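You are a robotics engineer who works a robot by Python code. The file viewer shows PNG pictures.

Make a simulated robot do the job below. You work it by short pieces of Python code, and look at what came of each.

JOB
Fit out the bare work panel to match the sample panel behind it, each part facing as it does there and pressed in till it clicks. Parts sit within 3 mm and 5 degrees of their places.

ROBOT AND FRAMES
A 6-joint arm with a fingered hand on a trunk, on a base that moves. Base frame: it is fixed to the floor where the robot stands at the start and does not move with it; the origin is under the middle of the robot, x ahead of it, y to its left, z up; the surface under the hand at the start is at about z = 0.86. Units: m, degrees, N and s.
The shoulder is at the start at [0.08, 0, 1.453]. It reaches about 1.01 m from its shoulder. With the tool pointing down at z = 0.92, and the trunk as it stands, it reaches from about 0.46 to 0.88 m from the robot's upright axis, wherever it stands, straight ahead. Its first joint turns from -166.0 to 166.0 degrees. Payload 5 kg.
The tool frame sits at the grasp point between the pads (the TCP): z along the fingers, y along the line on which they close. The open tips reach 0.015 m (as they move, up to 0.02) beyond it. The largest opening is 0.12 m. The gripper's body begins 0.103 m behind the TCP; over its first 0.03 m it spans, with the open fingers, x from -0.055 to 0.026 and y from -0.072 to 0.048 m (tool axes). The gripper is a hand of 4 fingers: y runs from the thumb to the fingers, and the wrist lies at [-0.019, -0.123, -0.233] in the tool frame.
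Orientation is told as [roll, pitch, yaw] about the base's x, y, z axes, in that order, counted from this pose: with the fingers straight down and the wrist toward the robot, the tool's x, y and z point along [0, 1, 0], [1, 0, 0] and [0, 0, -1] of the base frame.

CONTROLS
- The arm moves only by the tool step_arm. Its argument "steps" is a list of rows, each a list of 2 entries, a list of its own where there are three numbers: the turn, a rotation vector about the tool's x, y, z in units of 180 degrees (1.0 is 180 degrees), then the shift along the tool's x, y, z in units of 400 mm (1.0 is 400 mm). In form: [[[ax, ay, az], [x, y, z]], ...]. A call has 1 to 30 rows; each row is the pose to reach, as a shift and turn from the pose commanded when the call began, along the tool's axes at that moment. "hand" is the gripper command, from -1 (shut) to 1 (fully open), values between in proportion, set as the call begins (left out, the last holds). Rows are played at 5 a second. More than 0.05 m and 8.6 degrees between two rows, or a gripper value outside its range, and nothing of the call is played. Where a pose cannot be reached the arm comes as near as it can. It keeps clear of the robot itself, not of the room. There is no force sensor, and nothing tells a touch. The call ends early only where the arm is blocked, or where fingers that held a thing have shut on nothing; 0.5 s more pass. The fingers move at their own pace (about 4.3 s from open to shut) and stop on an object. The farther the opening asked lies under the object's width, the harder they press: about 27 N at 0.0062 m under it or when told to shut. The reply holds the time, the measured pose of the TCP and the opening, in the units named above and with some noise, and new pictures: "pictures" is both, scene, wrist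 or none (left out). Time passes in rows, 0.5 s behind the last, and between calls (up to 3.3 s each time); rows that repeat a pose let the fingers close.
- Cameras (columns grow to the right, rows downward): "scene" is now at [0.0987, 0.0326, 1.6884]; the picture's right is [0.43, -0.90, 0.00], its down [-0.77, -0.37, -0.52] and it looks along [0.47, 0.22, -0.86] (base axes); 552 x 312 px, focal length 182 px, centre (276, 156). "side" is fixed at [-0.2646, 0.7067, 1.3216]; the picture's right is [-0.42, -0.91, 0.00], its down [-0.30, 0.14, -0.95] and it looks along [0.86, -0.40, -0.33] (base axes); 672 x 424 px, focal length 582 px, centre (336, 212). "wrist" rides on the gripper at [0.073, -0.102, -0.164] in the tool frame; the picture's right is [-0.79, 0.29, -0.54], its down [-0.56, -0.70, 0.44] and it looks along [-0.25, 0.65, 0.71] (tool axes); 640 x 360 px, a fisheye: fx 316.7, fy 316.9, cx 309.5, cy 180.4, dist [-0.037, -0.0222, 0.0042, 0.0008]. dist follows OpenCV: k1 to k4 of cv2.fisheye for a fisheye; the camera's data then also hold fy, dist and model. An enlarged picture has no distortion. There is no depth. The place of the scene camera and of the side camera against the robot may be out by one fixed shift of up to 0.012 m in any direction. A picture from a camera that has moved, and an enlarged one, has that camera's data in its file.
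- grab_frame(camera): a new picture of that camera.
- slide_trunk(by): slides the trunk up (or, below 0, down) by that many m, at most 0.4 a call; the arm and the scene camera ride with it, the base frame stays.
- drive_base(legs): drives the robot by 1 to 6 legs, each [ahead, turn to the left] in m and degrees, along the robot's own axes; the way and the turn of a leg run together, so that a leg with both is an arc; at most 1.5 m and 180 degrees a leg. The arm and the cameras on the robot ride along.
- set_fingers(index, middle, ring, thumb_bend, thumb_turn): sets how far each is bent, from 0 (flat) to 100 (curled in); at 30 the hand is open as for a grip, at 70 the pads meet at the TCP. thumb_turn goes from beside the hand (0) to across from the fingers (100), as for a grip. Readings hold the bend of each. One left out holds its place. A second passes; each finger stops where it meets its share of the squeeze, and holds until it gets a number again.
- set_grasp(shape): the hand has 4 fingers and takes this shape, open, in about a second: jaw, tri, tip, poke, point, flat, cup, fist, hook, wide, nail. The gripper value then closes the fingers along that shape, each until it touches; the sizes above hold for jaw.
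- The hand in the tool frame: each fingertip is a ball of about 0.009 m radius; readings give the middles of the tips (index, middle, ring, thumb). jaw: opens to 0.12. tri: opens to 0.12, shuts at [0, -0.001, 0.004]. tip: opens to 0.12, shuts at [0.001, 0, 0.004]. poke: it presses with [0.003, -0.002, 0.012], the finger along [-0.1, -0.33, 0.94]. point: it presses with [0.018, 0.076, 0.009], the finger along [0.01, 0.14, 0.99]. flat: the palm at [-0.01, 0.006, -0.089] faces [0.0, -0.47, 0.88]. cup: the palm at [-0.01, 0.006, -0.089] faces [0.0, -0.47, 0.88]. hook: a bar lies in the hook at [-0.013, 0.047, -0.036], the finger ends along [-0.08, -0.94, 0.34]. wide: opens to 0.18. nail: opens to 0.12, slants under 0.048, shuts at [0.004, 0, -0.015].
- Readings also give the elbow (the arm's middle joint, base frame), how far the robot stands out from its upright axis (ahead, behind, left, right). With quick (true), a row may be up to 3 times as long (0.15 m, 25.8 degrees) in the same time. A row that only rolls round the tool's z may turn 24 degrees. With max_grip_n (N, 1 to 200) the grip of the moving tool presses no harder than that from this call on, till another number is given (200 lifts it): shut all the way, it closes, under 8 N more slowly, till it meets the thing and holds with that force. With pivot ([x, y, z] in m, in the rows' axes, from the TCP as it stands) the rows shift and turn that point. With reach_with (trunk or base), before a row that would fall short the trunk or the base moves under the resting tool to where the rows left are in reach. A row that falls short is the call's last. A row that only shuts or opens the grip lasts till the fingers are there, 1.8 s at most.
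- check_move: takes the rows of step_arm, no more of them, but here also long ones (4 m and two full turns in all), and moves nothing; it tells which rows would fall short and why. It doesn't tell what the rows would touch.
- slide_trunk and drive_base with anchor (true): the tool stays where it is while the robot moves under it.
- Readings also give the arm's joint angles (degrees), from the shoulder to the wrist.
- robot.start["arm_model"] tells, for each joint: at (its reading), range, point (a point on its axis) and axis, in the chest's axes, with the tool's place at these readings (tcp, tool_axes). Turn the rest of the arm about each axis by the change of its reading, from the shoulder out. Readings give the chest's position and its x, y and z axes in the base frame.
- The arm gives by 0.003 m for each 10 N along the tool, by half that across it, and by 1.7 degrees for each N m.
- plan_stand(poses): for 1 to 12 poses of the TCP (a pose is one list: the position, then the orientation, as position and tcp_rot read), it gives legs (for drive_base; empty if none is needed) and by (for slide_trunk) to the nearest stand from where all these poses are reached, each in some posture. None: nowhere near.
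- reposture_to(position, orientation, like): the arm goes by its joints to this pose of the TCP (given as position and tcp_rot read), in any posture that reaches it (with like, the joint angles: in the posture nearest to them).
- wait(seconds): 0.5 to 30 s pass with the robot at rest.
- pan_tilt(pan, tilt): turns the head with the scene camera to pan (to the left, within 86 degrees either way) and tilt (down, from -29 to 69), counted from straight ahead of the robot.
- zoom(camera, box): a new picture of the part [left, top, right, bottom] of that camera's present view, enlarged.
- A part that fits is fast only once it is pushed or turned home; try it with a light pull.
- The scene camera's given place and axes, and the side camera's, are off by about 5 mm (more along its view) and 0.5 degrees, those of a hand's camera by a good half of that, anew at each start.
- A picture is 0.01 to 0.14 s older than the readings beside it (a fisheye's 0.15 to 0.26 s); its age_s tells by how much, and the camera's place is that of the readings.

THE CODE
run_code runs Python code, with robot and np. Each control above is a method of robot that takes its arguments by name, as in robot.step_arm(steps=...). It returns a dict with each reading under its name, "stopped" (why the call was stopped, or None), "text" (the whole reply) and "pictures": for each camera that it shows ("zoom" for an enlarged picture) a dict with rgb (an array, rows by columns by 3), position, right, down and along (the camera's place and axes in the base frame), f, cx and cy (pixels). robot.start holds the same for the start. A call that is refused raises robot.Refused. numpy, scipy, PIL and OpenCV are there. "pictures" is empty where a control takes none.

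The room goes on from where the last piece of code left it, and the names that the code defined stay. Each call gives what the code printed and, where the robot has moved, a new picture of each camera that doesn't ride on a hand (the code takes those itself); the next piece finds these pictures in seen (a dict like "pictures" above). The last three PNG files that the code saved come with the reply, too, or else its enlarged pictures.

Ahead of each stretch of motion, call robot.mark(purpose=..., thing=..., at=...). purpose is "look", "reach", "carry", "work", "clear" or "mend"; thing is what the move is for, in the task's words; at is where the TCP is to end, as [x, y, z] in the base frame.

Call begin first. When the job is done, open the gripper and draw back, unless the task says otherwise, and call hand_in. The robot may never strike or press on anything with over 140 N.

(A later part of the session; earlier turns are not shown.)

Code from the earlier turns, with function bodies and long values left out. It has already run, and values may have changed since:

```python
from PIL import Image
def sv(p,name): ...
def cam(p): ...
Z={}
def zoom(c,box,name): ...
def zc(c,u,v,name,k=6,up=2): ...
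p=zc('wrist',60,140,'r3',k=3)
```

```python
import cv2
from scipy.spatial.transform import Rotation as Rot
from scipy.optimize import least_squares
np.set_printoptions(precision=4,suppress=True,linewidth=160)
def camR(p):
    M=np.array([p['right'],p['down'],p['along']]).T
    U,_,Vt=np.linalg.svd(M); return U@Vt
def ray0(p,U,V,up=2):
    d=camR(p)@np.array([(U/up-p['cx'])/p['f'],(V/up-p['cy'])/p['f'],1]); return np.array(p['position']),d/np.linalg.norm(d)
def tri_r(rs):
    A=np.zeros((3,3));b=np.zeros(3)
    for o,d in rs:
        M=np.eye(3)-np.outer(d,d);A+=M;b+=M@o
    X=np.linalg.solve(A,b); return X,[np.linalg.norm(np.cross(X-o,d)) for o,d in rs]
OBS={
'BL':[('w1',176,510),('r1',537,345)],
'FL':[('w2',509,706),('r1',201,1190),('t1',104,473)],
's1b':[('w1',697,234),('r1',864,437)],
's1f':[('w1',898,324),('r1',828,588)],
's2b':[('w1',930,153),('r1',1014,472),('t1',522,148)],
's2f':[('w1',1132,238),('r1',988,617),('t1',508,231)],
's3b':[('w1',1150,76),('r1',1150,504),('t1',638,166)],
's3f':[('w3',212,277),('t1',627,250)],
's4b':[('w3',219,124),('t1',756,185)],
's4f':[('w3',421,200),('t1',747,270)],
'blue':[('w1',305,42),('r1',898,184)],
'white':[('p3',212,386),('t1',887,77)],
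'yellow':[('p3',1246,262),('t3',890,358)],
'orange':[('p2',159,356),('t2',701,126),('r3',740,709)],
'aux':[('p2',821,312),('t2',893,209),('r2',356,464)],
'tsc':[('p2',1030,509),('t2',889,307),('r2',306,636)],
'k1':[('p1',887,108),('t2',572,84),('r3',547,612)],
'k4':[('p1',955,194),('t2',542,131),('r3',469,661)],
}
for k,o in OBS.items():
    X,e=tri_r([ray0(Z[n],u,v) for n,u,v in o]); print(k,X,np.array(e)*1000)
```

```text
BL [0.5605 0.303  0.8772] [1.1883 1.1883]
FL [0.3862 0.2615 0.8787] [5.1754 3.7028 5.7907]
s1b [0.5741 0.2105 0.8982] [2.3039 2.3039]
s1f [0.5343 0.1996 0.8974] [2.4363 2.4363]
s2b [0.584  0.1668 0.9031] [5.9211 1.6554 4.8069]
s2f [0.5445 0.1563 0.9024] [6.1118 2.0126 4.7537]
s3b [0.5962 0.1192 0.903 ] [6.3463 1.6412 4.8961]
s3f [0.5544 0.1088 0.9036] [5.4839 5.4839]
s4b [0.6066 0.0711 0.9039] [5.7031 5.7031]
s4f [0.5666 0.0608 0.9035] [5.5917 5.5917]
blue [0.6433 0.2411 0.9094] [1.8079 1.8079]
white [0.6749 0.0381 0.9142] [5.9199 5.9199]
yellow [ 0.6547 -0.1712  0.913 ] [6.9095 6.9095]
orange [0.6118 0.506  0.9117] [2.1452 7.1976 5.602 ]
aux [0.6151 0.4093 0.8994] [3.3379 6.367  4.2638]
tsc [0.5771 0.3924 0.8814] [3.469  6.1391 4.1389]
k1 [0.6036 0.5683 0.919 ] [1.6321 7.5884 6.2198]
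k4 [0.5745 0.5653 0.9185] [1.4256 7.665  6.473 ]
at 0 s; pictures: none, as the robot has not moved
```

```python
KIND={}
for n in Z: KIND[n]='wrist' if n[0]=='r' else ('scene' if n[0] in 'th' else 'side')
CAL={'side':np.zeros(6),'scene':np.zeros(6),'wrist':np.zeros(6)}
def campose(p,kind,cal=None):
    c=(cal or CAL)[kind]; R=camR(p)
    return np.array(p['position'])+R@c[:3], R@Rot.from_rotvec(c[3:]).as_matrix()
def proj(n,X,cal=None,up=2):
    p=Z[n]; o,R=campose(p,KIND[n],cal); q=(np.atleast_2d(X)-o)@R
    return np.c_[p['f']*q[:,0]/q[:,2]+p['cx'],p['f']*q[:,1]/q[:,2]+p['cy']]*up
def ray(n,U,V,up=2):
    p=Z[n]; o,R=campose(p,KIND[n]); d=R@np.array([(U/up-p['cx'])/p['f'],(V/up-p['cy'])/p['f'],1]); return o,d/np.linalg.norm(d)
def atz(n,U,V,z):
    o,d=ray(n,U,V); return o+d*(z-o[2])/d[2]
def tri(obs): return tri_r([ray(*o) for o in obs])
names=list(OBS)
X0=np.array([tri(OBS[k])[0] for k in names])
def res(x):
    cal={'side':x[:6],'scene':x[6:12],'wrist':x[12:18]}; X=x[18:].reshape(-1,3); r=[]
    for i,k in enumerate(names):
        for n,u,v in OBS[k]: r+=list((proj(n,X[i],cal)[0]-[u+.5,v+.5])/1.0)
    zs=np.array([X[i,2] for i,k in enumerate(names) if k[0]=='s']); r+=list((zs-zs.mean())/0.0001)
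    zs=np.array([X[names.index(k),2] for k in('blue','white','yellow','orange')]); r+=list((zs-zs.mean())/0.0003)
    r+=list(x[:3]/0.008)+list(x[3:6]/0.008)+list(x[6:9]/0.008)+list(x[9:12]/0.008)+list(x[12:15]/0.0025)+list(x[15:18]/0.004)
    return np.array(r)
s=least_squares(res,np.r_[np.zeros(18),X0.ravel()],x_scale=0.001)
CAL={'side':s.x[:6],'scene':s.x[6:12],'wrist':s.x[12:18]}
for k in CAL: print(k,CAL[k][:3]*1000,np.degrees(CAL[k][3:]))
print(np.sqrt(np.mean(s.fun**2)))
for k,o in OBS.items():
    X,e=tri(o); print(k,X,np.array(e)*1000)
def ortho(n,z,c,half,res_=0.0005,ang=0):
    # up in picture = direction ang from +x
    N=int(2*half[0]/res_);M=int(2*half[1]/res_)
    a=half[0]-(np.arange(N)+.5)*res_; b=half[1]-(np.arange(M)+.5)*res_
    A,B=np.meshgrid(a,b,indexing='ij'); ca,sa=np.cos(np.radians(ang)),np.sin(np.radians(ang))
    P=np.c_[c[0]+A.ravel()*ca-B.ravel()*sa,c[1]+A.ravel()*sa+B.ravel()*ca,np.full(A.size,z)]
    uv=proj(n,P,up=1)-0.5
    return cv2.remap(Z[n]['rgb'],uv[:,0].reshape(N,M).astype('f4'),uv[:,1].reshape(N,M).astype('f4'),cv2.INTER_CUBIC)
im=ortho('h1',0.87,[0.62,0.25],[0.35,0.55],0.001).copy()
for x in np.arange(0.3,1.0,0.1):
    v=int((0.97-x)*1000); cv2.line(im,(0,v),(1100,v),(255,255,255),1); cv2.putText(im,'%.1f'%x,(2,v-2),0,0.5,(255,255,0))
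for y in np.arange(-0.2,0.8,0.1):
    u=int((0.8-y)*1000); cv2.line(im,(u,0),(u,700),(255,255,255),1); cv2.putText(im,'%.1f'%y,(u+2,12),0,0.5,(255,255,0))
Image.fromarray(im).save('top.png')
```

```text
side [-1.0411  6.3426  2.1741] [-0.0684 -0.2386 -0.25  ]
scene [4.784  7.5075 3.1744] [-0.011   0.1956  0.1916]
wrist [ 0.3374 -0.9987 -0.9428] [-0.0277 -0.0715  0.0537]
0.2888595443743236
BL [0.5637 0.3053 0.868 ] [0.0718 0.0718]
FL [0.3874 0.2597 0.8682] [0.2003 0.0852 0.2275]
s1b [0.5781 0.2113 0.8891] [0.0493 0.0493]
s1f [0.5373 0.2006 0.8891] [0.032 0.032]
s2b [0.5906 0.1627 0.8892] [0.1075 0.0834 0.03  ]
s2f [0.5497 0.1522 0.8893] [0.1476 0.1342 0.0696]
s3b [0.603  0.1142 0.8893] [0.1383 0.0565 0.1326]
s3f [0.5624 0.1036 0.8892] [0.0865 0.0865]
s4b [0.6157 0.0653 0.8891] [0.0638 0.0638]
s4f [0.5747 0.055  0.8893] [0.029 0.029]
blue [0.6498 0.2419 0.899 ] [0.1079 0.1079]
white [0.6855 0.0317 0.899 ] [0.0362 0.0362]
yellow [ 0.6644 -0.18    0.8989] [0.1324 0.1324]
orange [0.618  0.5083 0.8989] [0.1264 0.2844 0.1847]
aux [0.6222 0.4101 0.8853] [0.1678 0.0217 0.1516]
tsc [0.583  0.3928 0.8676] [0.0658 0.1691 0.1759]
k1 [0.6091 0.5712 0.9071] [0.2189 0.1179 0.1078]
k4 [0.5792 0.568  0.907 ] [0.065  0.2167 0.2515]
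at 0 s; pictures: top.png
```

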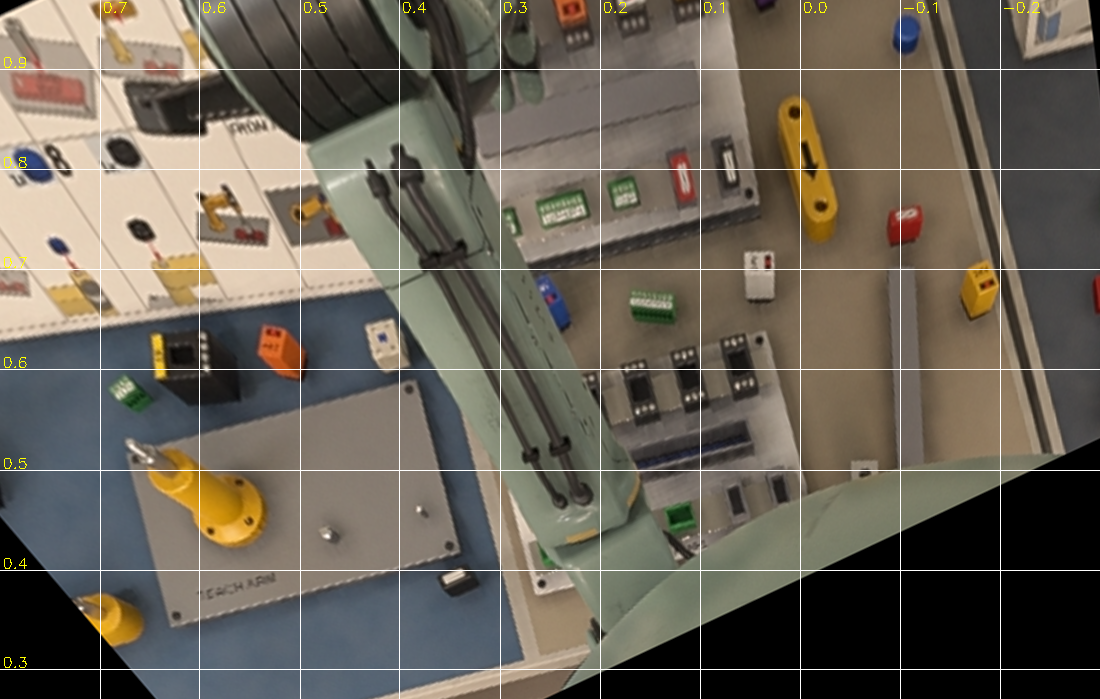

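```python
_zc=zc
def zc(c,u,v,name,k=6,up=2,save=True):
    W,H={'side':(672,424),'scene':(552,312),'wrist':(640,360)}[c]
    w,h=W/k,H/k
    if c=='wrist': h=w
    l=min(max(u-w/2,0),W-w); t=min(max(v-h/2,0),H-h)
    z=robot.zoom(camera=c,box=[float(l),float(t),float(l+w),float(t+h)]); p=z['pictures']['zoom']; Z[name]=p; KIND[name]=c
    if save:
        im=Image.fromarray(p['rgb']); im.resize((im.width*up,im.height*up),Image.BICUBIC).save(name+'.png')
    return p
for k,o in {
 'g6FL':[('w2',497,526),('r1',283,1129)],
 'g6BL':[('w2',372,465),('r1',331,996)],
 'g6BR':[('w2',568,382),('r1',514,1003)],
 'g6FR':[('w2',692,441),('r1',474,1131)],
 'g8FL':[('w2',798,393),('r1',574,1132)],
 'g8BL':[('w2',673,336),('r1',607,1007)],
 'g8BR':[('w2',904,239),('r1',801,1015)],
 'g8FR':[('w2',1028,293),('r1',778,1134)],
 'g4FL':[('w2',1134,247),('r1',866,1134)],
 'g4BL':[('w2',1009,195),('r1',884,1019)],
 'g4BR':[('w2',1133,143),('r1',983,1023)],
 'g4FR':[('w2',1256,193),('r1',969,1135)],
 'dFL':[('w1',890,582),('r1',520,805)],
 'dBL':[('w1',752,516),('r1',566,684)],
 'dFR':[('w3',701,324),('r1',1237,879)],
 'kFL':[('w1',508,505),('r1',494,569)],
 'kBL':[('w1',226,368),('r1',582,338)],
 'kBR':[('w1',462,286),('r1',740,376)],
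 'kFR':[('w1',743,420),('r1',675,596)],
 'f1FL':[('w3',928,559),('r1',1083,1192)],
 'f1BL':[('w3',680,461),('r1',1099,979)],
 'f1BR':[('w3',759,430),('r1',1163,982)],
 'f1FR':[('w3',1009,525),('r1',1146,1191)],
 'pFL':[('w2',511,785),('r1',130,1245)],
 'pBL':[('w1',93,530),('r1',518,311)],
}.items():
    X,e=tri(o); print(k,X,np.array(e)*1000)
zc('wrist',185,285,'ra',k=6)
zc('wrist',250,300,'rb',k=6)
zc('side',380,335,'p4')
```

```text
g6FL [0.4017 0.2532 0.8851] [0.0828 0.0828]
g6BL [0.4228 0.259  0.8848] [0.3188 0.3188]
g6BR [0.4324 0.2225 0.8845] [0.2484 0.2484]
g6FR [0.4109 0.2171 0.885 ] [0.0468 0.0468]
g8FL [0.4163 0.1967 0.8851] [0.1444 0.1444]
g8BL [0.4377 0.2024 0.8847] [0.2632 0.2632]
g8BR [0.4495 0.1563 0.8845] [0.4196 0.4196]
g8FR [0.428  0.1507 0.8851] [0.1819 0.1819]
g4FL [0.4336 0.1289 0.885 ] [0.016 0.016]
g4BL [0.455  0.1348 0.8846] [0.5672 0.5672]
g4BR [0.4621 0.1077 0.8843] [0.4404 0.4404]
g4FR [0.4406 0.1021 0.885 ] [0.2476 0.2476]
dFL [0.4658 0.2452 0.8888] [0.0501 0.0501]
dBL [0.4917 0.251  0.8883] [0.6399 0.6399]
dFR [0.5171 0.0452 0.8888] [0.0586 0.0586]
kFL [0.507  0.2814 0.8892] [0.3527 0.3527]
kBL [0.5657 0.2963 0.8881] [0.2612 0.2612]
kBR [0.5765 0.2526 0.8888] [0.2809 0.2809]
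kFR [0.519  0.2374 0.8885] [0.0324 0.0324]
f1FL [0.4386 0.0666 0.8874] [0.2391 0.2391]
f1BL [0.4806 0.0788 0.887 ] [1.014 1.014]
f1BR [0.4864 0.0588 0.8861] [0.3284 0.3284]
f1FR [0.4434 0.0479 0.8871] [0.2156 0.2156]
pFL [0.3766 0.2657 0.864 ] [0.1244 0.1244]
pBL [0.5706 0.3154 0.8638] [0.0577 0.0577]
at 0 s; pictures: ra.png, rb.png, p4.png
```

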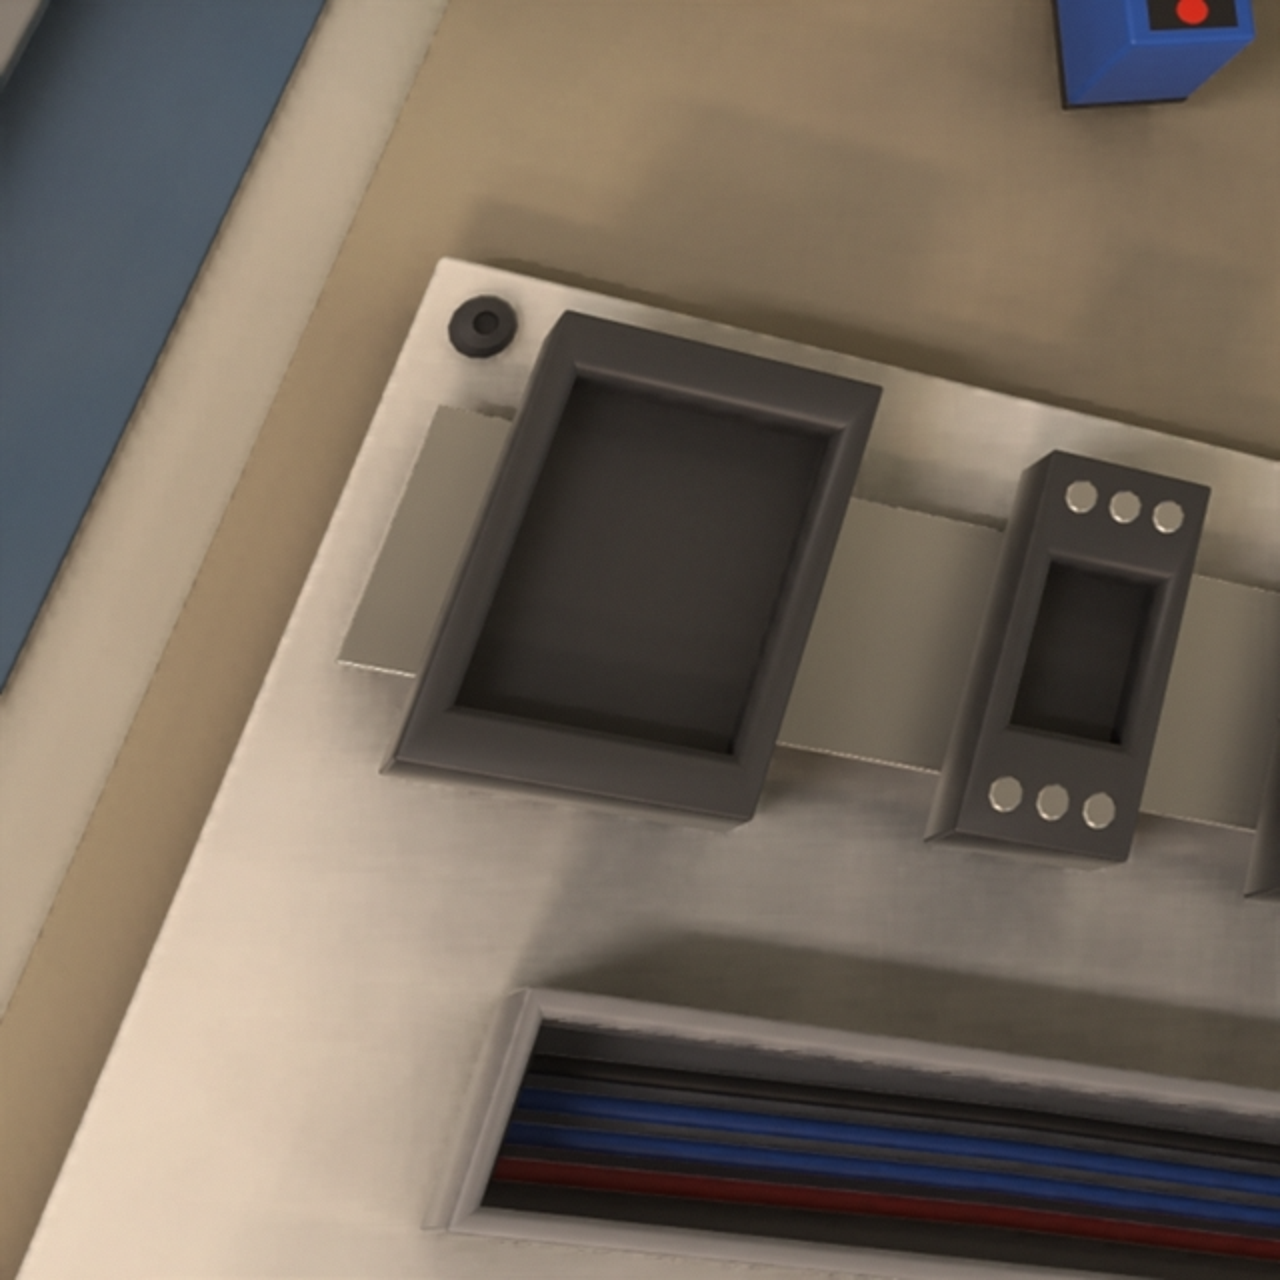

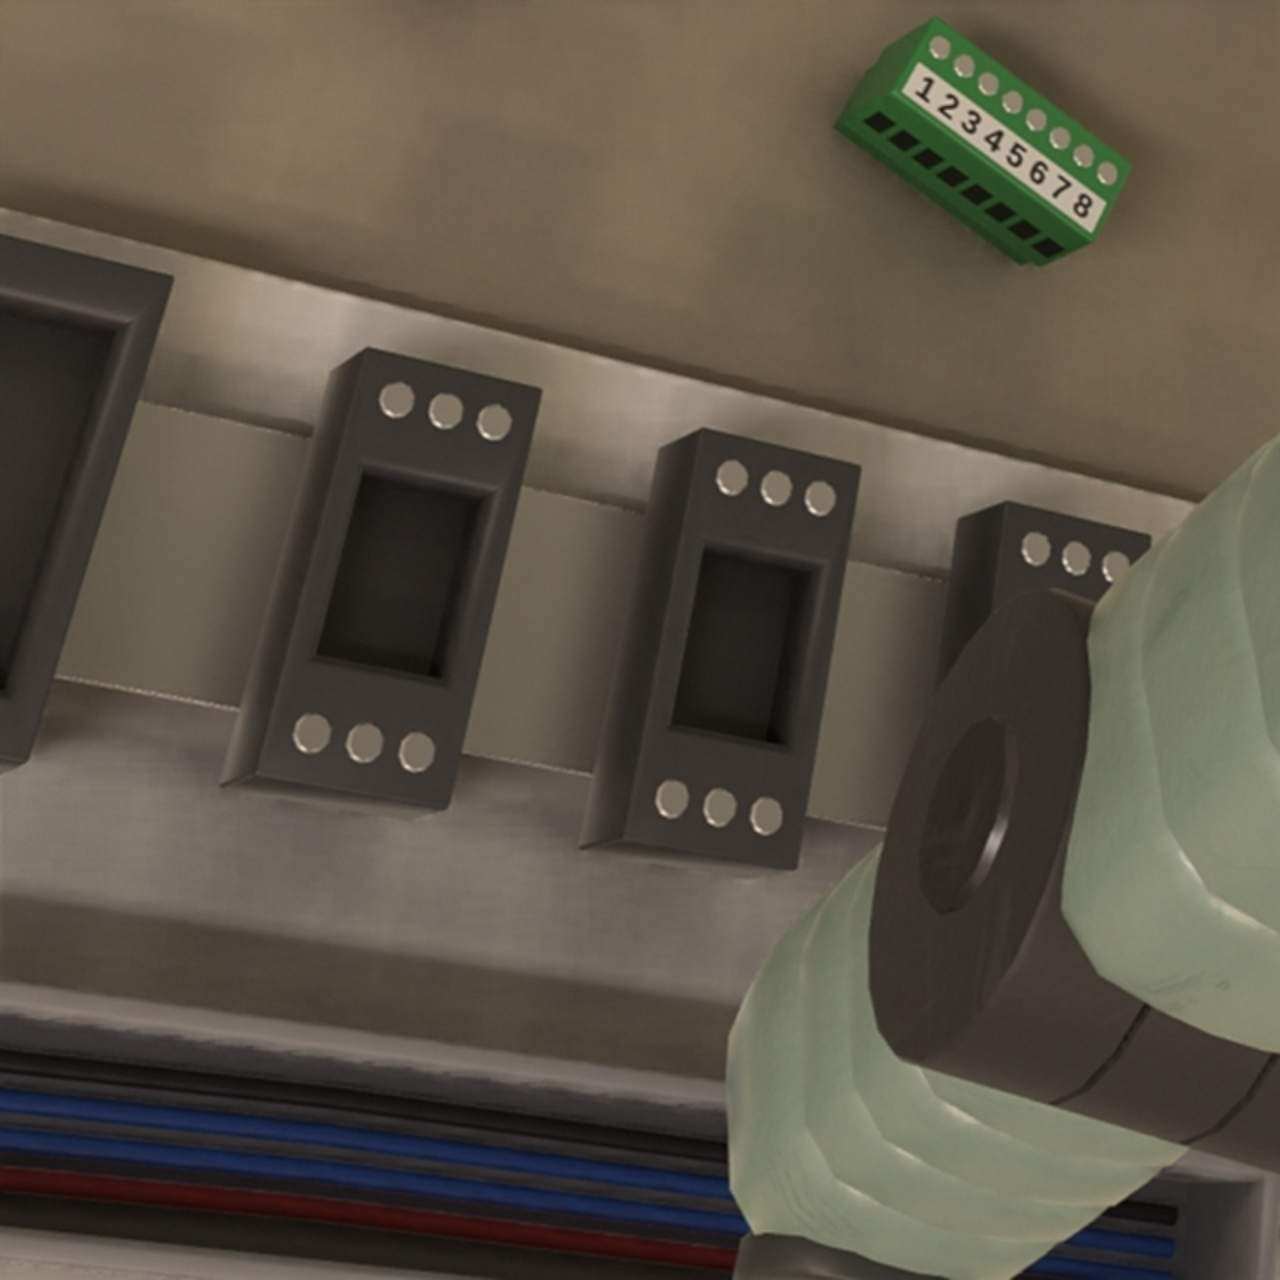

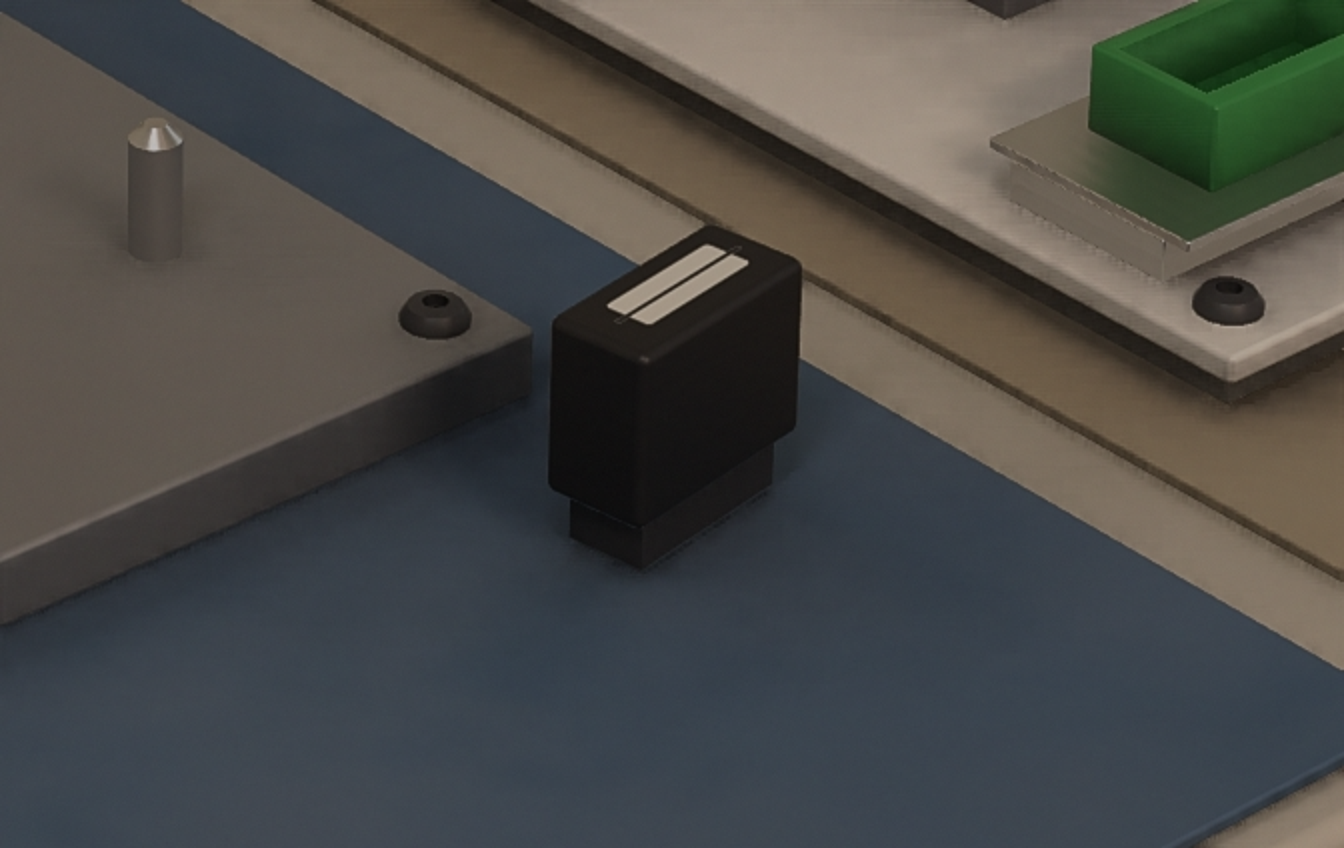

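```python
def Rz(a): return Rot.from_euler('z',a,degrees=True).as_matrix()
def corner(lab,d):
    # d = L,W,H, fl,fw,fh ; origin: middle of foot bottom
    sx=-1 if lab[1]=='F' else 1; sy=1 if lab[2]=='L' else -1
    if lab[0]=='t': return np.array([sx*d[0]/2,sy*d[1]/2,d[2]])
    if lab[0]=='b': return np.array([sx*d[0]/2,sy*d[1]/2,d[5]])
    if lab[0]=='f': return np.array([sx*d[3]/2,sy*d[4]/2,0])
PK={
'blue':('relay',[.655,.24,-15],[('w1','tFL',302,74),('w1','tBL',148,42),('w1','tFR',367,27),('w1','fFL',293,316),('w1','fBL',166,290),('w1','fFR',341,279),('w1','bFL',301,281),('w1','bBL',146,244),('w1','bFR',362,234),('r2','tBL',918,623),('r2','tBR',986,622),('r2','tFR',996,709),('r2','tFL',927,713)]),
'white':('relay',[.685,.04,90],[('p3','tFL',217,366),('p3','tFR',275,402),('p3','tBL',70,392),('p3','tBR',140,430),('p3','fBL',76,617),('p3','fBR',135,652)]),
'yellow':('relay',[.67,-.18,15],[('p3','tFL',1246,287),('p3','tBL',1105,253),('p3','tFR',1298,256),('p3','tBR',1160,224),('p3','fFL',1215,499),('p3','fBL',1099,471),('p3','fFR',1255,471),('t3','tBL',849,311),('t3','tBR',904,312),('t3','tFR',918,371),('t3','tFL',863,372)]),
'orange':('relay',[.61,.51,160],[('p2','tFL',238,338),('p2','tFR',78,353),('p2','tBL',249,421),('p2','tBR',87,437),('p2','fBL',246,698),('r3','tFL',776,723),('r3','tFR',733,685),('r3','tBR',655,717),('r3','tBL',700,757)]),
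'aux':('aux',[.622,.41,10],[('p2','tFL',805,389),('p2','tBL',680,313),('p2','tBR',835,263),('p2','tFR',964,339),('p2','bFL',808,523),('p2','bBL',684,442),('p2','bFR',967,470),('p2','fFL',818,541),('p2','fBL',735,487),('p2','fFR',920,503),('r2','tFL',264,502),('r2','tBL',329,399),('r2','tBR',440,436),('r2','tFR',383,537)]),
'K':('K',[.595,.59,-80],[('p1','tFL',507,174),('p1','tFR',599,308),('p1','tBL',905,86),('p1','tBR',1009,216),('p1','bFR',625,609),('p1','fFR',663,640),('r3','tFL',411,529),('r3','tFR',274,595),('r3','tBL',580,612),('r3','tBR',465,683),('t2','tFL',487,50),('t2','tFR',443,113),('t2','tBL',588,80),('t2','tBR',546,143)]),
'g4':('g4',[.56,.66,45],[('p1','tFL',162,594),('p1','tBL',66,562),('p1','tBR',193,486),('p1','tFR',287,513),('p1','bFL',174,722),('p1','bBL',82,692),('p1','bFR',302,640),('p1','fFL',177,768),('p1','fBL',103,742),('p1','fFR',293,695),('t2','tBL',350,95),('t2','tBR',397,87),('r3','tBL',112,512),('r3','tBR',226,522)]),
'g6':('g6',[.635,.345,-110],[('p2','tFL',1098,184),('p2','tBL',1196,173),('p2','tBR',1257,252),('p2','tFR',1155,265),('p2','bFR',1157,379),('p2','bBR',1256,366),('p2','fFR',1170,422),('p2','fBR',1245,412),('r2','tFL',629,497),('r2','tBL',672,520),('r2','tBR',590,602),('r2','tFR',546,574)]),
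'g8':('g8',[.66,.15,0],[('w1','tFL',686,62),('w1','tBL',647,26),('w1','tFR',920,27),('w1','bFL',684,164),('w1','bBL',644,127),('w1','bFR',916,131),('w1','fFL',686,200),('w1','fBL',653,170),('rb','tBL',936,16),('rb','tBR',1133,165),('rb','tFR',1095,240),('rb','tFL',892,92)]),
'red':('fuse',[.74,-.1,105],[('p3','tBL',603,285),('p3','tBR',554,265),('p3','tFL',722,251),('p3','tFR',670,231),('p3','bBL',597,400),('p3','bBR',546,378),('p3','bFL',714,365),('p3','fBL',600,433),('p3','fBR',559,416),('p3','fFL',695,403),('t3','tBR',702,147),('t3','tFR',775,159)]),
'black':('fuse',[.385,.34,120],[('p4','tBL',645,361),('p4','tBR',552,321),('p4','tFL',803,263),('p4','tFR',713,224),('p4','bBL',641,527),('p4','bBR',548,487),('p4','bFL',797,430),('p4','fBL',643,571),('p4','fBR',570,538),('p4','fFL',772,487)]),
}
# white: front is to the right (-y): left side is toward the robot
PK['white']=('relay',[.685,.04,90],[('p3','tFR',217,366),('p3','tFL',275,402),('p3','tBR',70,392),('p3','tBL',140,430),('p3','fBR',76,617),('p3','fBL',135,652),('t1','tBR',845,43),('t1','tFR',905,63)])
DIM={'relay':[.028,.022,.042,.022,.016,.008],'aux':[.034,.028,.028,.02,.016,.006],'K':[.056,.044,.05,.046,.034,.008],'g4':[.016,.022,.024,.012,.02,.007],'g6':[.016,.032,.024,.012,.03,.007],'g8':[.016,.042,.024,.012,.04,.007],'fuse':[.03,.014,.03,.024,.01,.007]}
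def fit_loose():
    global POSE,DIM,ZT
    pn=list(PK); tn=list(DIM)
    def unpack(x): return x[0],{k:x[1+3*i:4+3*i] for i,k in enumerate(pn)},{k:x[1+3*len(pn)+6*i:7+3*len(pn)+6*i] for i,k in enumerate(tn)}
    def res(x,pr=False):
        zt,P,D=unpack(x); r=[]
        for k in pn:
            t,_,ob=PK[k]; rr=[]
            for n,l,u,v in ob: rr+=list(proj(n,np.r_[P[k][:2],zt]+Rz(P[k][2])@corner(l,D[t]))[0]-[u+.5,v+.5])
            if pr: print(k,P[k],np.round(rr).astype(int))
            r+=rr
        for t in tn: r+=list((D[t]-DIM[t])/0.005)
        return np.array(r)
    s=least_squares(res,np.r_[0.857,np.concatenate([PK[k][1] for k in pn]),np.concatenate([DIM[t] for t in tn])],x_scale='jac')
    res(s.x,True); ZT,POSE,D=unpack(s.x); print(ZT)
    for t in D: print(t,D[t]*1000)
    return D
D=fit_loose()
```

```text
blue [ 0.6567  0.2466 35.7071] [ 2  1  0 -1  0  3 -1  1  0 -3  1 -1 -1  0  0  1  1 -1 -2  0 -2 -1  0 -2  0 -2]
white [ 0.6848  0.0396 88.4309] [-8  1  3  5  3 -4  0 -2  3  1 -3  1  1 -1  2  3]
yellow [ 0.6719 -0.1766 23.2759] [ 1 -1 -1 -1  2  1 -3  1 -1  1  0 -1  0  4  2  0  0  0  1  1  2 -2]
orange [  0.6091   0.5099 168.2769] [-1 -1  1 -1  0  1 -1  0  2 -2 -2 -1 -1  1 -1  0 -1 -2]
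aux [ 0.6222  0.41   14.2712] [ 0  0 -1 -1  1  1  0 -1  2 -1  0  1  0  0 -1 -1 -1  0 -1  2  1  0  0  0  0  1  1  2]
K [  0.5921   0.5913 -84.1416] [ 1  1 -3  1  1  1 -1 -2  3  0  0  0  0  0 -1  0  0 -1  1 -2  1 -1 -1  3  1 -3 -1  3]
g4 [ 0.575   0.6681 39.7019] [-3 -3 -2  1  0  1  0  0  2 -1 -1  0  1  1  1 -1  1  2  1 -1  0  1 -1  1  2 -1 -1  3]
g6 [  0.64     0.347  -95.9138] [ 0 -1 -2 -3 -2  1  1  2  1  0  0  0  0  1  0  0 -1 -2  0  7  3  3  0 -2]
g8 [ 0.6625  0.1461 -5.3905] [ 0 -2  1  0  1  2 -1 -1  0  1  0  0  0  0  0 -1 -1  0  0 -2  0  1  0  0]
red [ 0.7415 -0.1037 99.8024] [ 5 -2 -1 -2  2  2 -1  2  1 -2 -2 -1 -1  2  0 -2 -2 -2 -1  2 -1 -1 -1  3]
black [  0.3873   0.3388 113.5243] [-1  0  1  0  0 -1  0  0 -2  2  1  1  0 -3  0  0  1  0  0  0]
0.8553652877423608
relay [27.8223 21.7671 42.8408 22.6662 17.3508  7.6654]
aux [33.4126 27.5326 27.5903 22.0883 17.918   6.4834]
K [53.3513 44.0769 50.4335 43.8765 37.7556  7.4721]
g4 [15.7965 21.8779 25.8365 12.4967 19.9217  7.555 ]
g6 [15.3373 32.5868 26.0259 11.7709 32.2216  7.5072]
g8 [15.5135 42.4669 25.4998 13.3358 39.8218  7.1751]
fuse [31.35   13.8028 30.5821 25.7605 11.0274  7.6467]
at 0 s; pictures: none, as the robot has not moved
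```

```python
AM=robot.start['arm_model']; JI=[0,1,3,4,5,6]
_at=np.array(AM['at']); _pt=np.array(AM['point']); _ax=np.array(AM['axis']); _rng=np.array(AM['range'])[JI]
R0=np.array([[0,1,0],[1,0,0],[0,0,-1.]]).T
_R=np.array(AM['tool_axes']).T; U_,_,V_=np.linalg.svd(_R); _R=U_@V_
def rodr(a,t):
    K=np.array([[0,-a[2],a[1]],[a[2],0,-a[0]],[-a[1],a[0],0]]); return np.eye(3)+np.sin(t)*K+(1-np.cos(t))*K@K
def fk(q,full=False):
    R=np.eye(3);t=np.zeros(3);P=[];A=[]
    for i,j in enumerate(JI):
        a=_ax[j]/np.linalg.norm(_ax[j]); P.append(R@_pt[j]+t);A.append(R@a)
        Rj=rodr(a,np.radians(q[i]-_at[j])); t=t+R@(_pt[j]-Rj@_pt[j]); R=R@Rj
    p=R@np.array(AM['tcp'])+t
    return (p,R@_R,np.array(P),np.array(A)) if full else (p,R@_R)
def ik(p,R,q0,it=40):
    q=np.array(q0,float)
    for _ in range(it):
        pp,RR,P,A=fk(q,True); e=np.r_[p-pp,0.3*Rot.from_matrix(R@RR.T).as_rotvec()]
        if np.linalg.norm(e)<1e-5: return q,True
        J=np.r_[np.cross(A,pp-P).T,0.3*A.T]
        dq=np.degrees(np.linalg.solve(J.T@J+1e-5*np.eye(6),J.T@e)); m=np.abs(dq).max()
        q+=dq*min(1,20/m)
    return q,False
def Rt(rpy): return Rot.from_euler('xyz',rpy,degrees=True).as_matrix()@R0
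def margin(q): return min((q-_rng[:,0]).min(),(_rng[:,1]-q).min())
Q0=_at[JI]
def yawrange(p,chest,head=0,pr=False):
    out={}
    Rb=Rz(head); pl=Rb.T@(np.array(p)-chest)
    az=np.degrees(np.arctan2(pl[1],pl[0]-.08)); y0=int(round((az+head)/10)*10)
    qs,ok=ik(pl,Rb.T@Rt([0,0,y0]),[-az,23,90,0,-80,0])
    for sg in(1,-1):
        q=qs
        for k in range(0,19):
            y=y0+sg*10*k; q,ok=ik(pl,Rb.T@Rt([0,0,y]),q); out[y]=(q,ok and margin(q)>1)
    ys=sorted(out)
    if pr:
        for y in ys: print(y,np.round(out[y][0]),out[y][1])
    segs=[];cur=None
    for y in ys:
        if out[y][1]:
            cur=[y,y] if cur is None else [cur[0],y]
        elif cur: segs.append(cur);cur=None
    if cur: segs.append(cur)
    return segs
TG={k:[*POSE[k][:2],0.89] for k in POSE}
TG.update({'sK':[.542,.267,.92],'s1':[.558,.206,.915],'s4':[.595,.06,.915],'sg6':[.417,.238,.9],'sg4':[.448,.118,.9],'sf2':[.473,.02,.9],'sd':[.504,.148,.9],'cover':[.6,-.105,.87]})
for ch in (1.4533,1.55):
    print('chest',ch)
    for k,p in TG.items(): print(k,yawrange(p,np.array([-0.0013,0,ch])),yawrange(np.array(p)+[0,0,.09],np.array([-0.0013,0,ch])))
yawrange(TG['s1'],np.array([-0.0013,0,1.4533]),pr=True)
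zc('side',410,85,'hand',k=3)
```

```text
chest 1.4533
blue [[-90, 120]] [[-110, -110], [-80, 140]]
white [[-120, 110]] [[-90, 130]]
yellow [[-130, 80]] [[-110, 100]]
orange [[-20, 90]] [[-30, 100]]
aux [[-50, 100]] [[-70, 120]]
K [[20, 60]] [[-10, 90]]
g4 [] [[40, 50]]
g6 [[-60, 110]] [[-80, 130]]
g8 [[-110, 120]] [[-80, 130], [150, 150]]
red [[-100, 60]] [[-120, 80]]
black [[-40, 140]] [[-20, 120]]
sK [[-60, 130]] [[-40, 100]]
s1 [[-70, 120]] [[-40, 100]]
s4 [[-80, 110]] [[-60, 80]]
sg6 [[-50, 120]] [[-20, 100]]
sg4 [[-60, 100]] [[-40, 80]]
sf2 [[-80, 90]] [[-60, 60]]
sd [[-70, 110]] [[-40, 80]]
cover [[-120, 160]] [[-90, 80]]
chest 1.55
blue [[-60, 90]] [[-90, 110]]
white [[-90, 80]] [[-120, 110]]
yellow [[-100, 50]] [[-130, 80]]
orange [[20, 50]] [[-10, 80]]
aux [[-20, 80]] [[-50, 100]]
K [] [[20, 60]]
g4 [] []
g6 [[-40, 80]] [[-60, 110]]
g8 [[-80, 90]] [[-110, 120]]
red [[-70, 40]] [[-100, 60]]
black [[-80, 210]] [[-40, 140]]
sK [[-120, 160]] [[-60, 140]]
s1 [[-130, 160]] [[-70, 130]]
s4 [[-150, 150]] [[-90, 110]]
sg6 [[-70, 150]] [[-50, 120]]
sg4 [[-90, 130]] [[-60, 100]]
sf2 [[-100, 120]] [[-80, 90]]
sd [[-100, 150]] [[-70, 110]]
cover [[-140, 90]] [[-120, 150]]
-160 [ -24.   43.   48.    3. -128.  186.] False
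-150 [ -26.   42.   49.   -3. -128.  175.] False
-140 [ -28.   41.   52.   -9. -129.  165.] False
-130 [ -30.   39.   56.  -15. -129.  154.] False
-120 [ -32.   36.   60.  -21. -128.  143.] False
-110 [ -33.   34.   65.  -27. -126.  133.] False
-100 [ -34.   31.   69.  -31. -124.  122.] False
-90 [ -36.   28.   75.  -35. -121.  112.] False
-80 [ -36.   25.   80.  -37. -117.  103.] False
-70 [ -37.   22.   84.  -39. -113.   93.] True
-60 [ -37.   19.   89.  -39. -108.   84.] True
-50 [ -37.   16.   94.  -38. -103.   76.] True
-40 [-36.  13.  98. -36. -98.  67.] True
-30 [-35.  10. 101. -33. -93.  57.] True
-20 [-33.   8. 104. -29. -88.  48.] True
-10 [-30.   6. 106. -23. -83.  37.] True
0 [-28.   5. 108. -16. -80.  26.] True
10 [-25.   4. 109.  -9. -77.  14.] True
20 [-21.   4. 109.  -1. -76.   1.] True
30 [-18.   5. 108.   7. -77. -11.] True
40 [-16.   6. 106.  15. -78. -23.] True
50 [-13.   8. 104.  21. -81. -34.] True
60 [-12.  11. 101.  27. -85. -44.] True
70 [-10.  13.  97.  31. -90. -54.] True
80 [-10.  16.  93.  35. -94. -63.] True
90 [ -9.  19.  89.  37. -99. -72.] True
100 [ -10.   22.   84.   38. -103.  -80.] True
110 [ -10.   25.   79.   38. -107.  -89.] True
120 [ -11.   28.   74.   38. -111.  -98.] True
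130 [ -12.   31.   69.   36. -115. -107.] False
140 [ -14.   34.   64.   33. -118. -116.] False
150 [ -15.   37.   59.   30. -120. -125.] False
160 [ -17.   39.   55.   25. -123. -135.] False
170 [ -19.   41.   52.   20. -124. -145.] False
180 [ -21.   42.   49.   15. -126. -154.] False
190 [ -22.   43.   48.    9. -127. -164.] False
200 [ -24.   43.   48.    3. -128. -174.] False
at 0 s; pictures: hand.png
```

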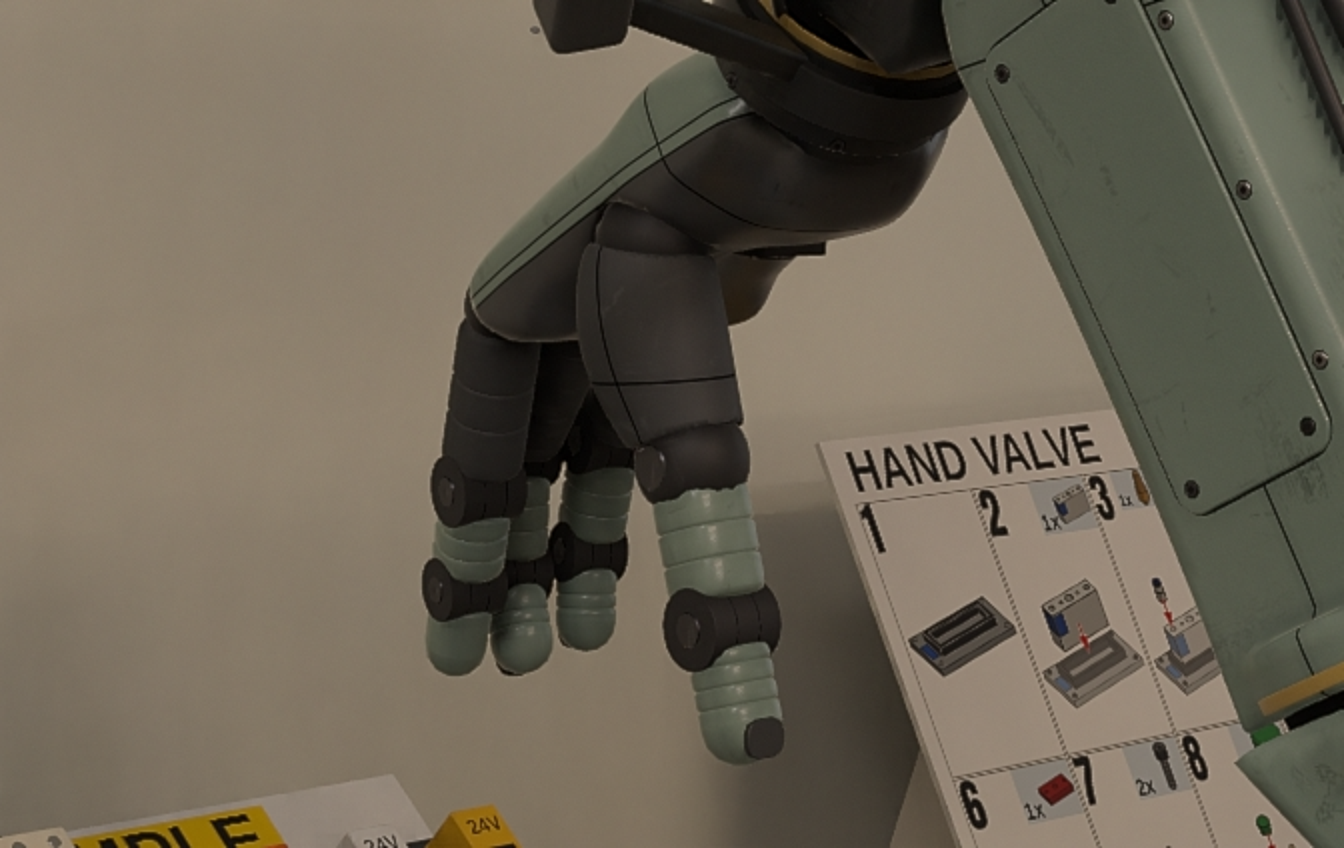

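```python
zc('side',205,290,'p5'); zc('side',530,250,'p6')
print('post top',tri([('s3',620,228),('t2',319,188)]))
print('board corner',tri([('p2',705,280),('r2',540,351)]), atz('p1',0,441,0.86), 'board pts',tri([('p2',131,118),('r2',299,85)]),tri([('p2',544,26),('r2',542,209)]))
print('sample corner',tri([('p2',1183,143),('r2',783,480)]))
print('cover',tri([('p3',691,418),('t3',668,243)]),tri([('p3',805,396),('t3',728,262)]))
def solve(p,yaw,ch):
    pl=np.array(p)-[-0.0013,0,ch]; az=np.degrees(np.arctan2(pl[1],pl[0]-.08))
    q,ok=ik(pl,Rt([0,0,az]),[-az,23,90,0,-80,0])
    for y in np.linspace(az,yaw,8): q,ok=ik(pl,Rt([0,0,y]),q)
    return q,ok
for ch in (1.38,1.40,1.42,1.45,1.48,1.5):
    print('chest',ch)
    for nm,p,y in [('Kpick',[.592,.591,.895],5.9),('Khov',[.542,.267,.945],104.5),('g4',[.575,.668,.879],39.7),('g4hov',[.448,.118,.96],14.5),('or',[.609,.51,.892],78.3),('orhov',[.57,.157,.94],-75.5),('g6hov',[.417,.238,.925],104.5),('auxhov',[.542,.267,.975],14.5)]:
        q,ok=solve(p,y,ch); print('  ',nm,np.round(q),ok,round(margin(q),1))
```

```text
post top (array([0.4596, 0.5689, 0.9974]), [np.float64(0.0002908227304269299), np.float64(0.0002908227304268624)])
board corner (array([0.6945, 0.4044, 0.859 ]), [np.float64(0.0001859363856160002), np.float64(0.0001859363856160105)]) [0.6539 0.6851 0.86  ] board pts (array([0.7041, 0.4906, 0.8979]), [np.float64(3.2992294837906814e-05), np.float64(3.29922948378467e-05)]) (array([0.7137, 0.423 , 0.8978]), [np.float64(5.6500552502800094e-05), np.float64(5.6500552502828744e-05)])
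sample corner (array([0.6973, 0.3223, 0.8665]), [np.float64(0.0004921003443080408), np.float64(0.0004921003443080509)])
cover (array([ 0.7032, -0.0883,  0.8688]), [np.float64(0.0003311636390730747), np.float64(0.0003311636390733525)]) (array([ 0.704 , -0.1145,  0.8692]), [np.float64(0.00010438450540330996), np.float64(0.0001043845054031916)])
chest 1.38
   Kpick [-55.  51.  40. -29. -68.  54.] True 38.2
   Khov [ -17.   28.   93.   41. -113.  -69.] True 2.1
   g4 [-54.  63.  14. -13. -42.  21.] False 12.4
   g4hov [ -15.   -5.  142.   -0. -100.    0.] True 5.2
   or [-36.  44.  55.  25. -71. -44.] True 43.8
   orhov [ -32.   25.   96.  -44. -125.   82.] True -9.6
   g6hov [ -18.   10.  116.   42. -117.  -64.] True -1.7
   auxhov [-32.  15. 120. -11. -99.  12.] True 16.2
chest 1.4
   Kpick [-55.  52.  35. -30. -65.  57.] True 33.3
   Khov [ -17.   27.   91.   40. -111.  -71.] True 4.3
   g4 [-54.  63.  10. -13. -38.  22.] False 8.0
   g4hov [-15.  -7. 140.  -0. -96.   0.] True 7.3
   or [-36.  44.  52.  26. -68. -46.] True 46.8
   orhov [ -32.   24.   95.  -43. -123.   84.] True -7.5
   g6hov [ -18.    9.  114.   41. -114.  -66.] True 0.8
   auxhov [-32.  13. 118. -10. -96.  13.] True 19.5
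chest 1.42
   Kpick [-55.  54.  29. -32. -60.  60.] True 26.5
   Khov [ -17.   26.   89.   39. -108.  -73.] True 6.5
   g4 [-54.  62.  10. -13. -36.  22.] False 8.0
   g4hov [-15.  -9. 138.  -0. -91.   0.] True 9.5
   or [-36.  44.  48.  26. -65. -48.] True 45.8
   orhov [ -32.   23.   93.  -42. -120.   87.] True -5.3
   g6hov [ -18.    8.  112.   40. -112.  -69.] True 3.3
   auxhov [-32.  12. 116. -10. -92.  14.] True 22.7
chest 1.45
   Kpick [-55.  57.  17. -34. -53.  64.] False 15.4
   Khov [ -17.   24.   86.   39. -105.  -76.] True 10.0
   g4 [-54.  60.  10. -13. -34.  21.] False 8.0
   g4hov [-15. -12. 134.  -0. -85.   0.] True 13.1
   or [-36.  45.  41.  28. -60. -51.] True 38.7
   orhov [ -32.   22.   89.  -40. -117.   90.] True -1.9
   g6hov [ -18.    6.  109.   39. -108.  -72.] True 7.1
   auxhov [-32.  10. 114. -10. -87.  15.] True 27.6
chest 1.48
   Kpick [-55.  57.  13. -34. -50.  66.] False 11.3
   Khov [ -17.   23.   82.   38. -101.  -79.] True 13.6
   g4 [-54.  58.  10. -12. -32.  21.] False 8.0
   g4hov [-15. -13. 130.  -0. -80.   0.] True 16.9
   or [-36.  48.  30.  30. -53. -55.] True 28.1
   orhov [ -32.   21.   86.  -39. -113.   93.] True 1.7
   g6hov [ -18.    5.  105.   38. -104.  -75.] True 11.0
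   auxhov [-32.   8. 110. -10. -83.  15.] True 32.5
chest 1.5
   Kpick [-55.  52.  21. -32. -51.  63.] False 18.6
   Khov [-17.  23.  80.  37. -99. -81.] True 16.1
   g4 [-54.  57.  10. -11. -31.  20.] False 8.0
   g4hov [-15. -14. 127.  -0. -76.   0.] True 19.6
   or [-36.  54.  13.  36. -44. -63.] False 11.2
   orhov [ -32.   20.   83.  -38. -111.   95.] True 4.2
   g6hov [ -18.    5.  102.   38. -101.  -77.] True 13.6
   auxhov [-32.   7. 108. -11. -79.  16.] True 35.7
at 0 s; pictures: p5.png, p6.png
```

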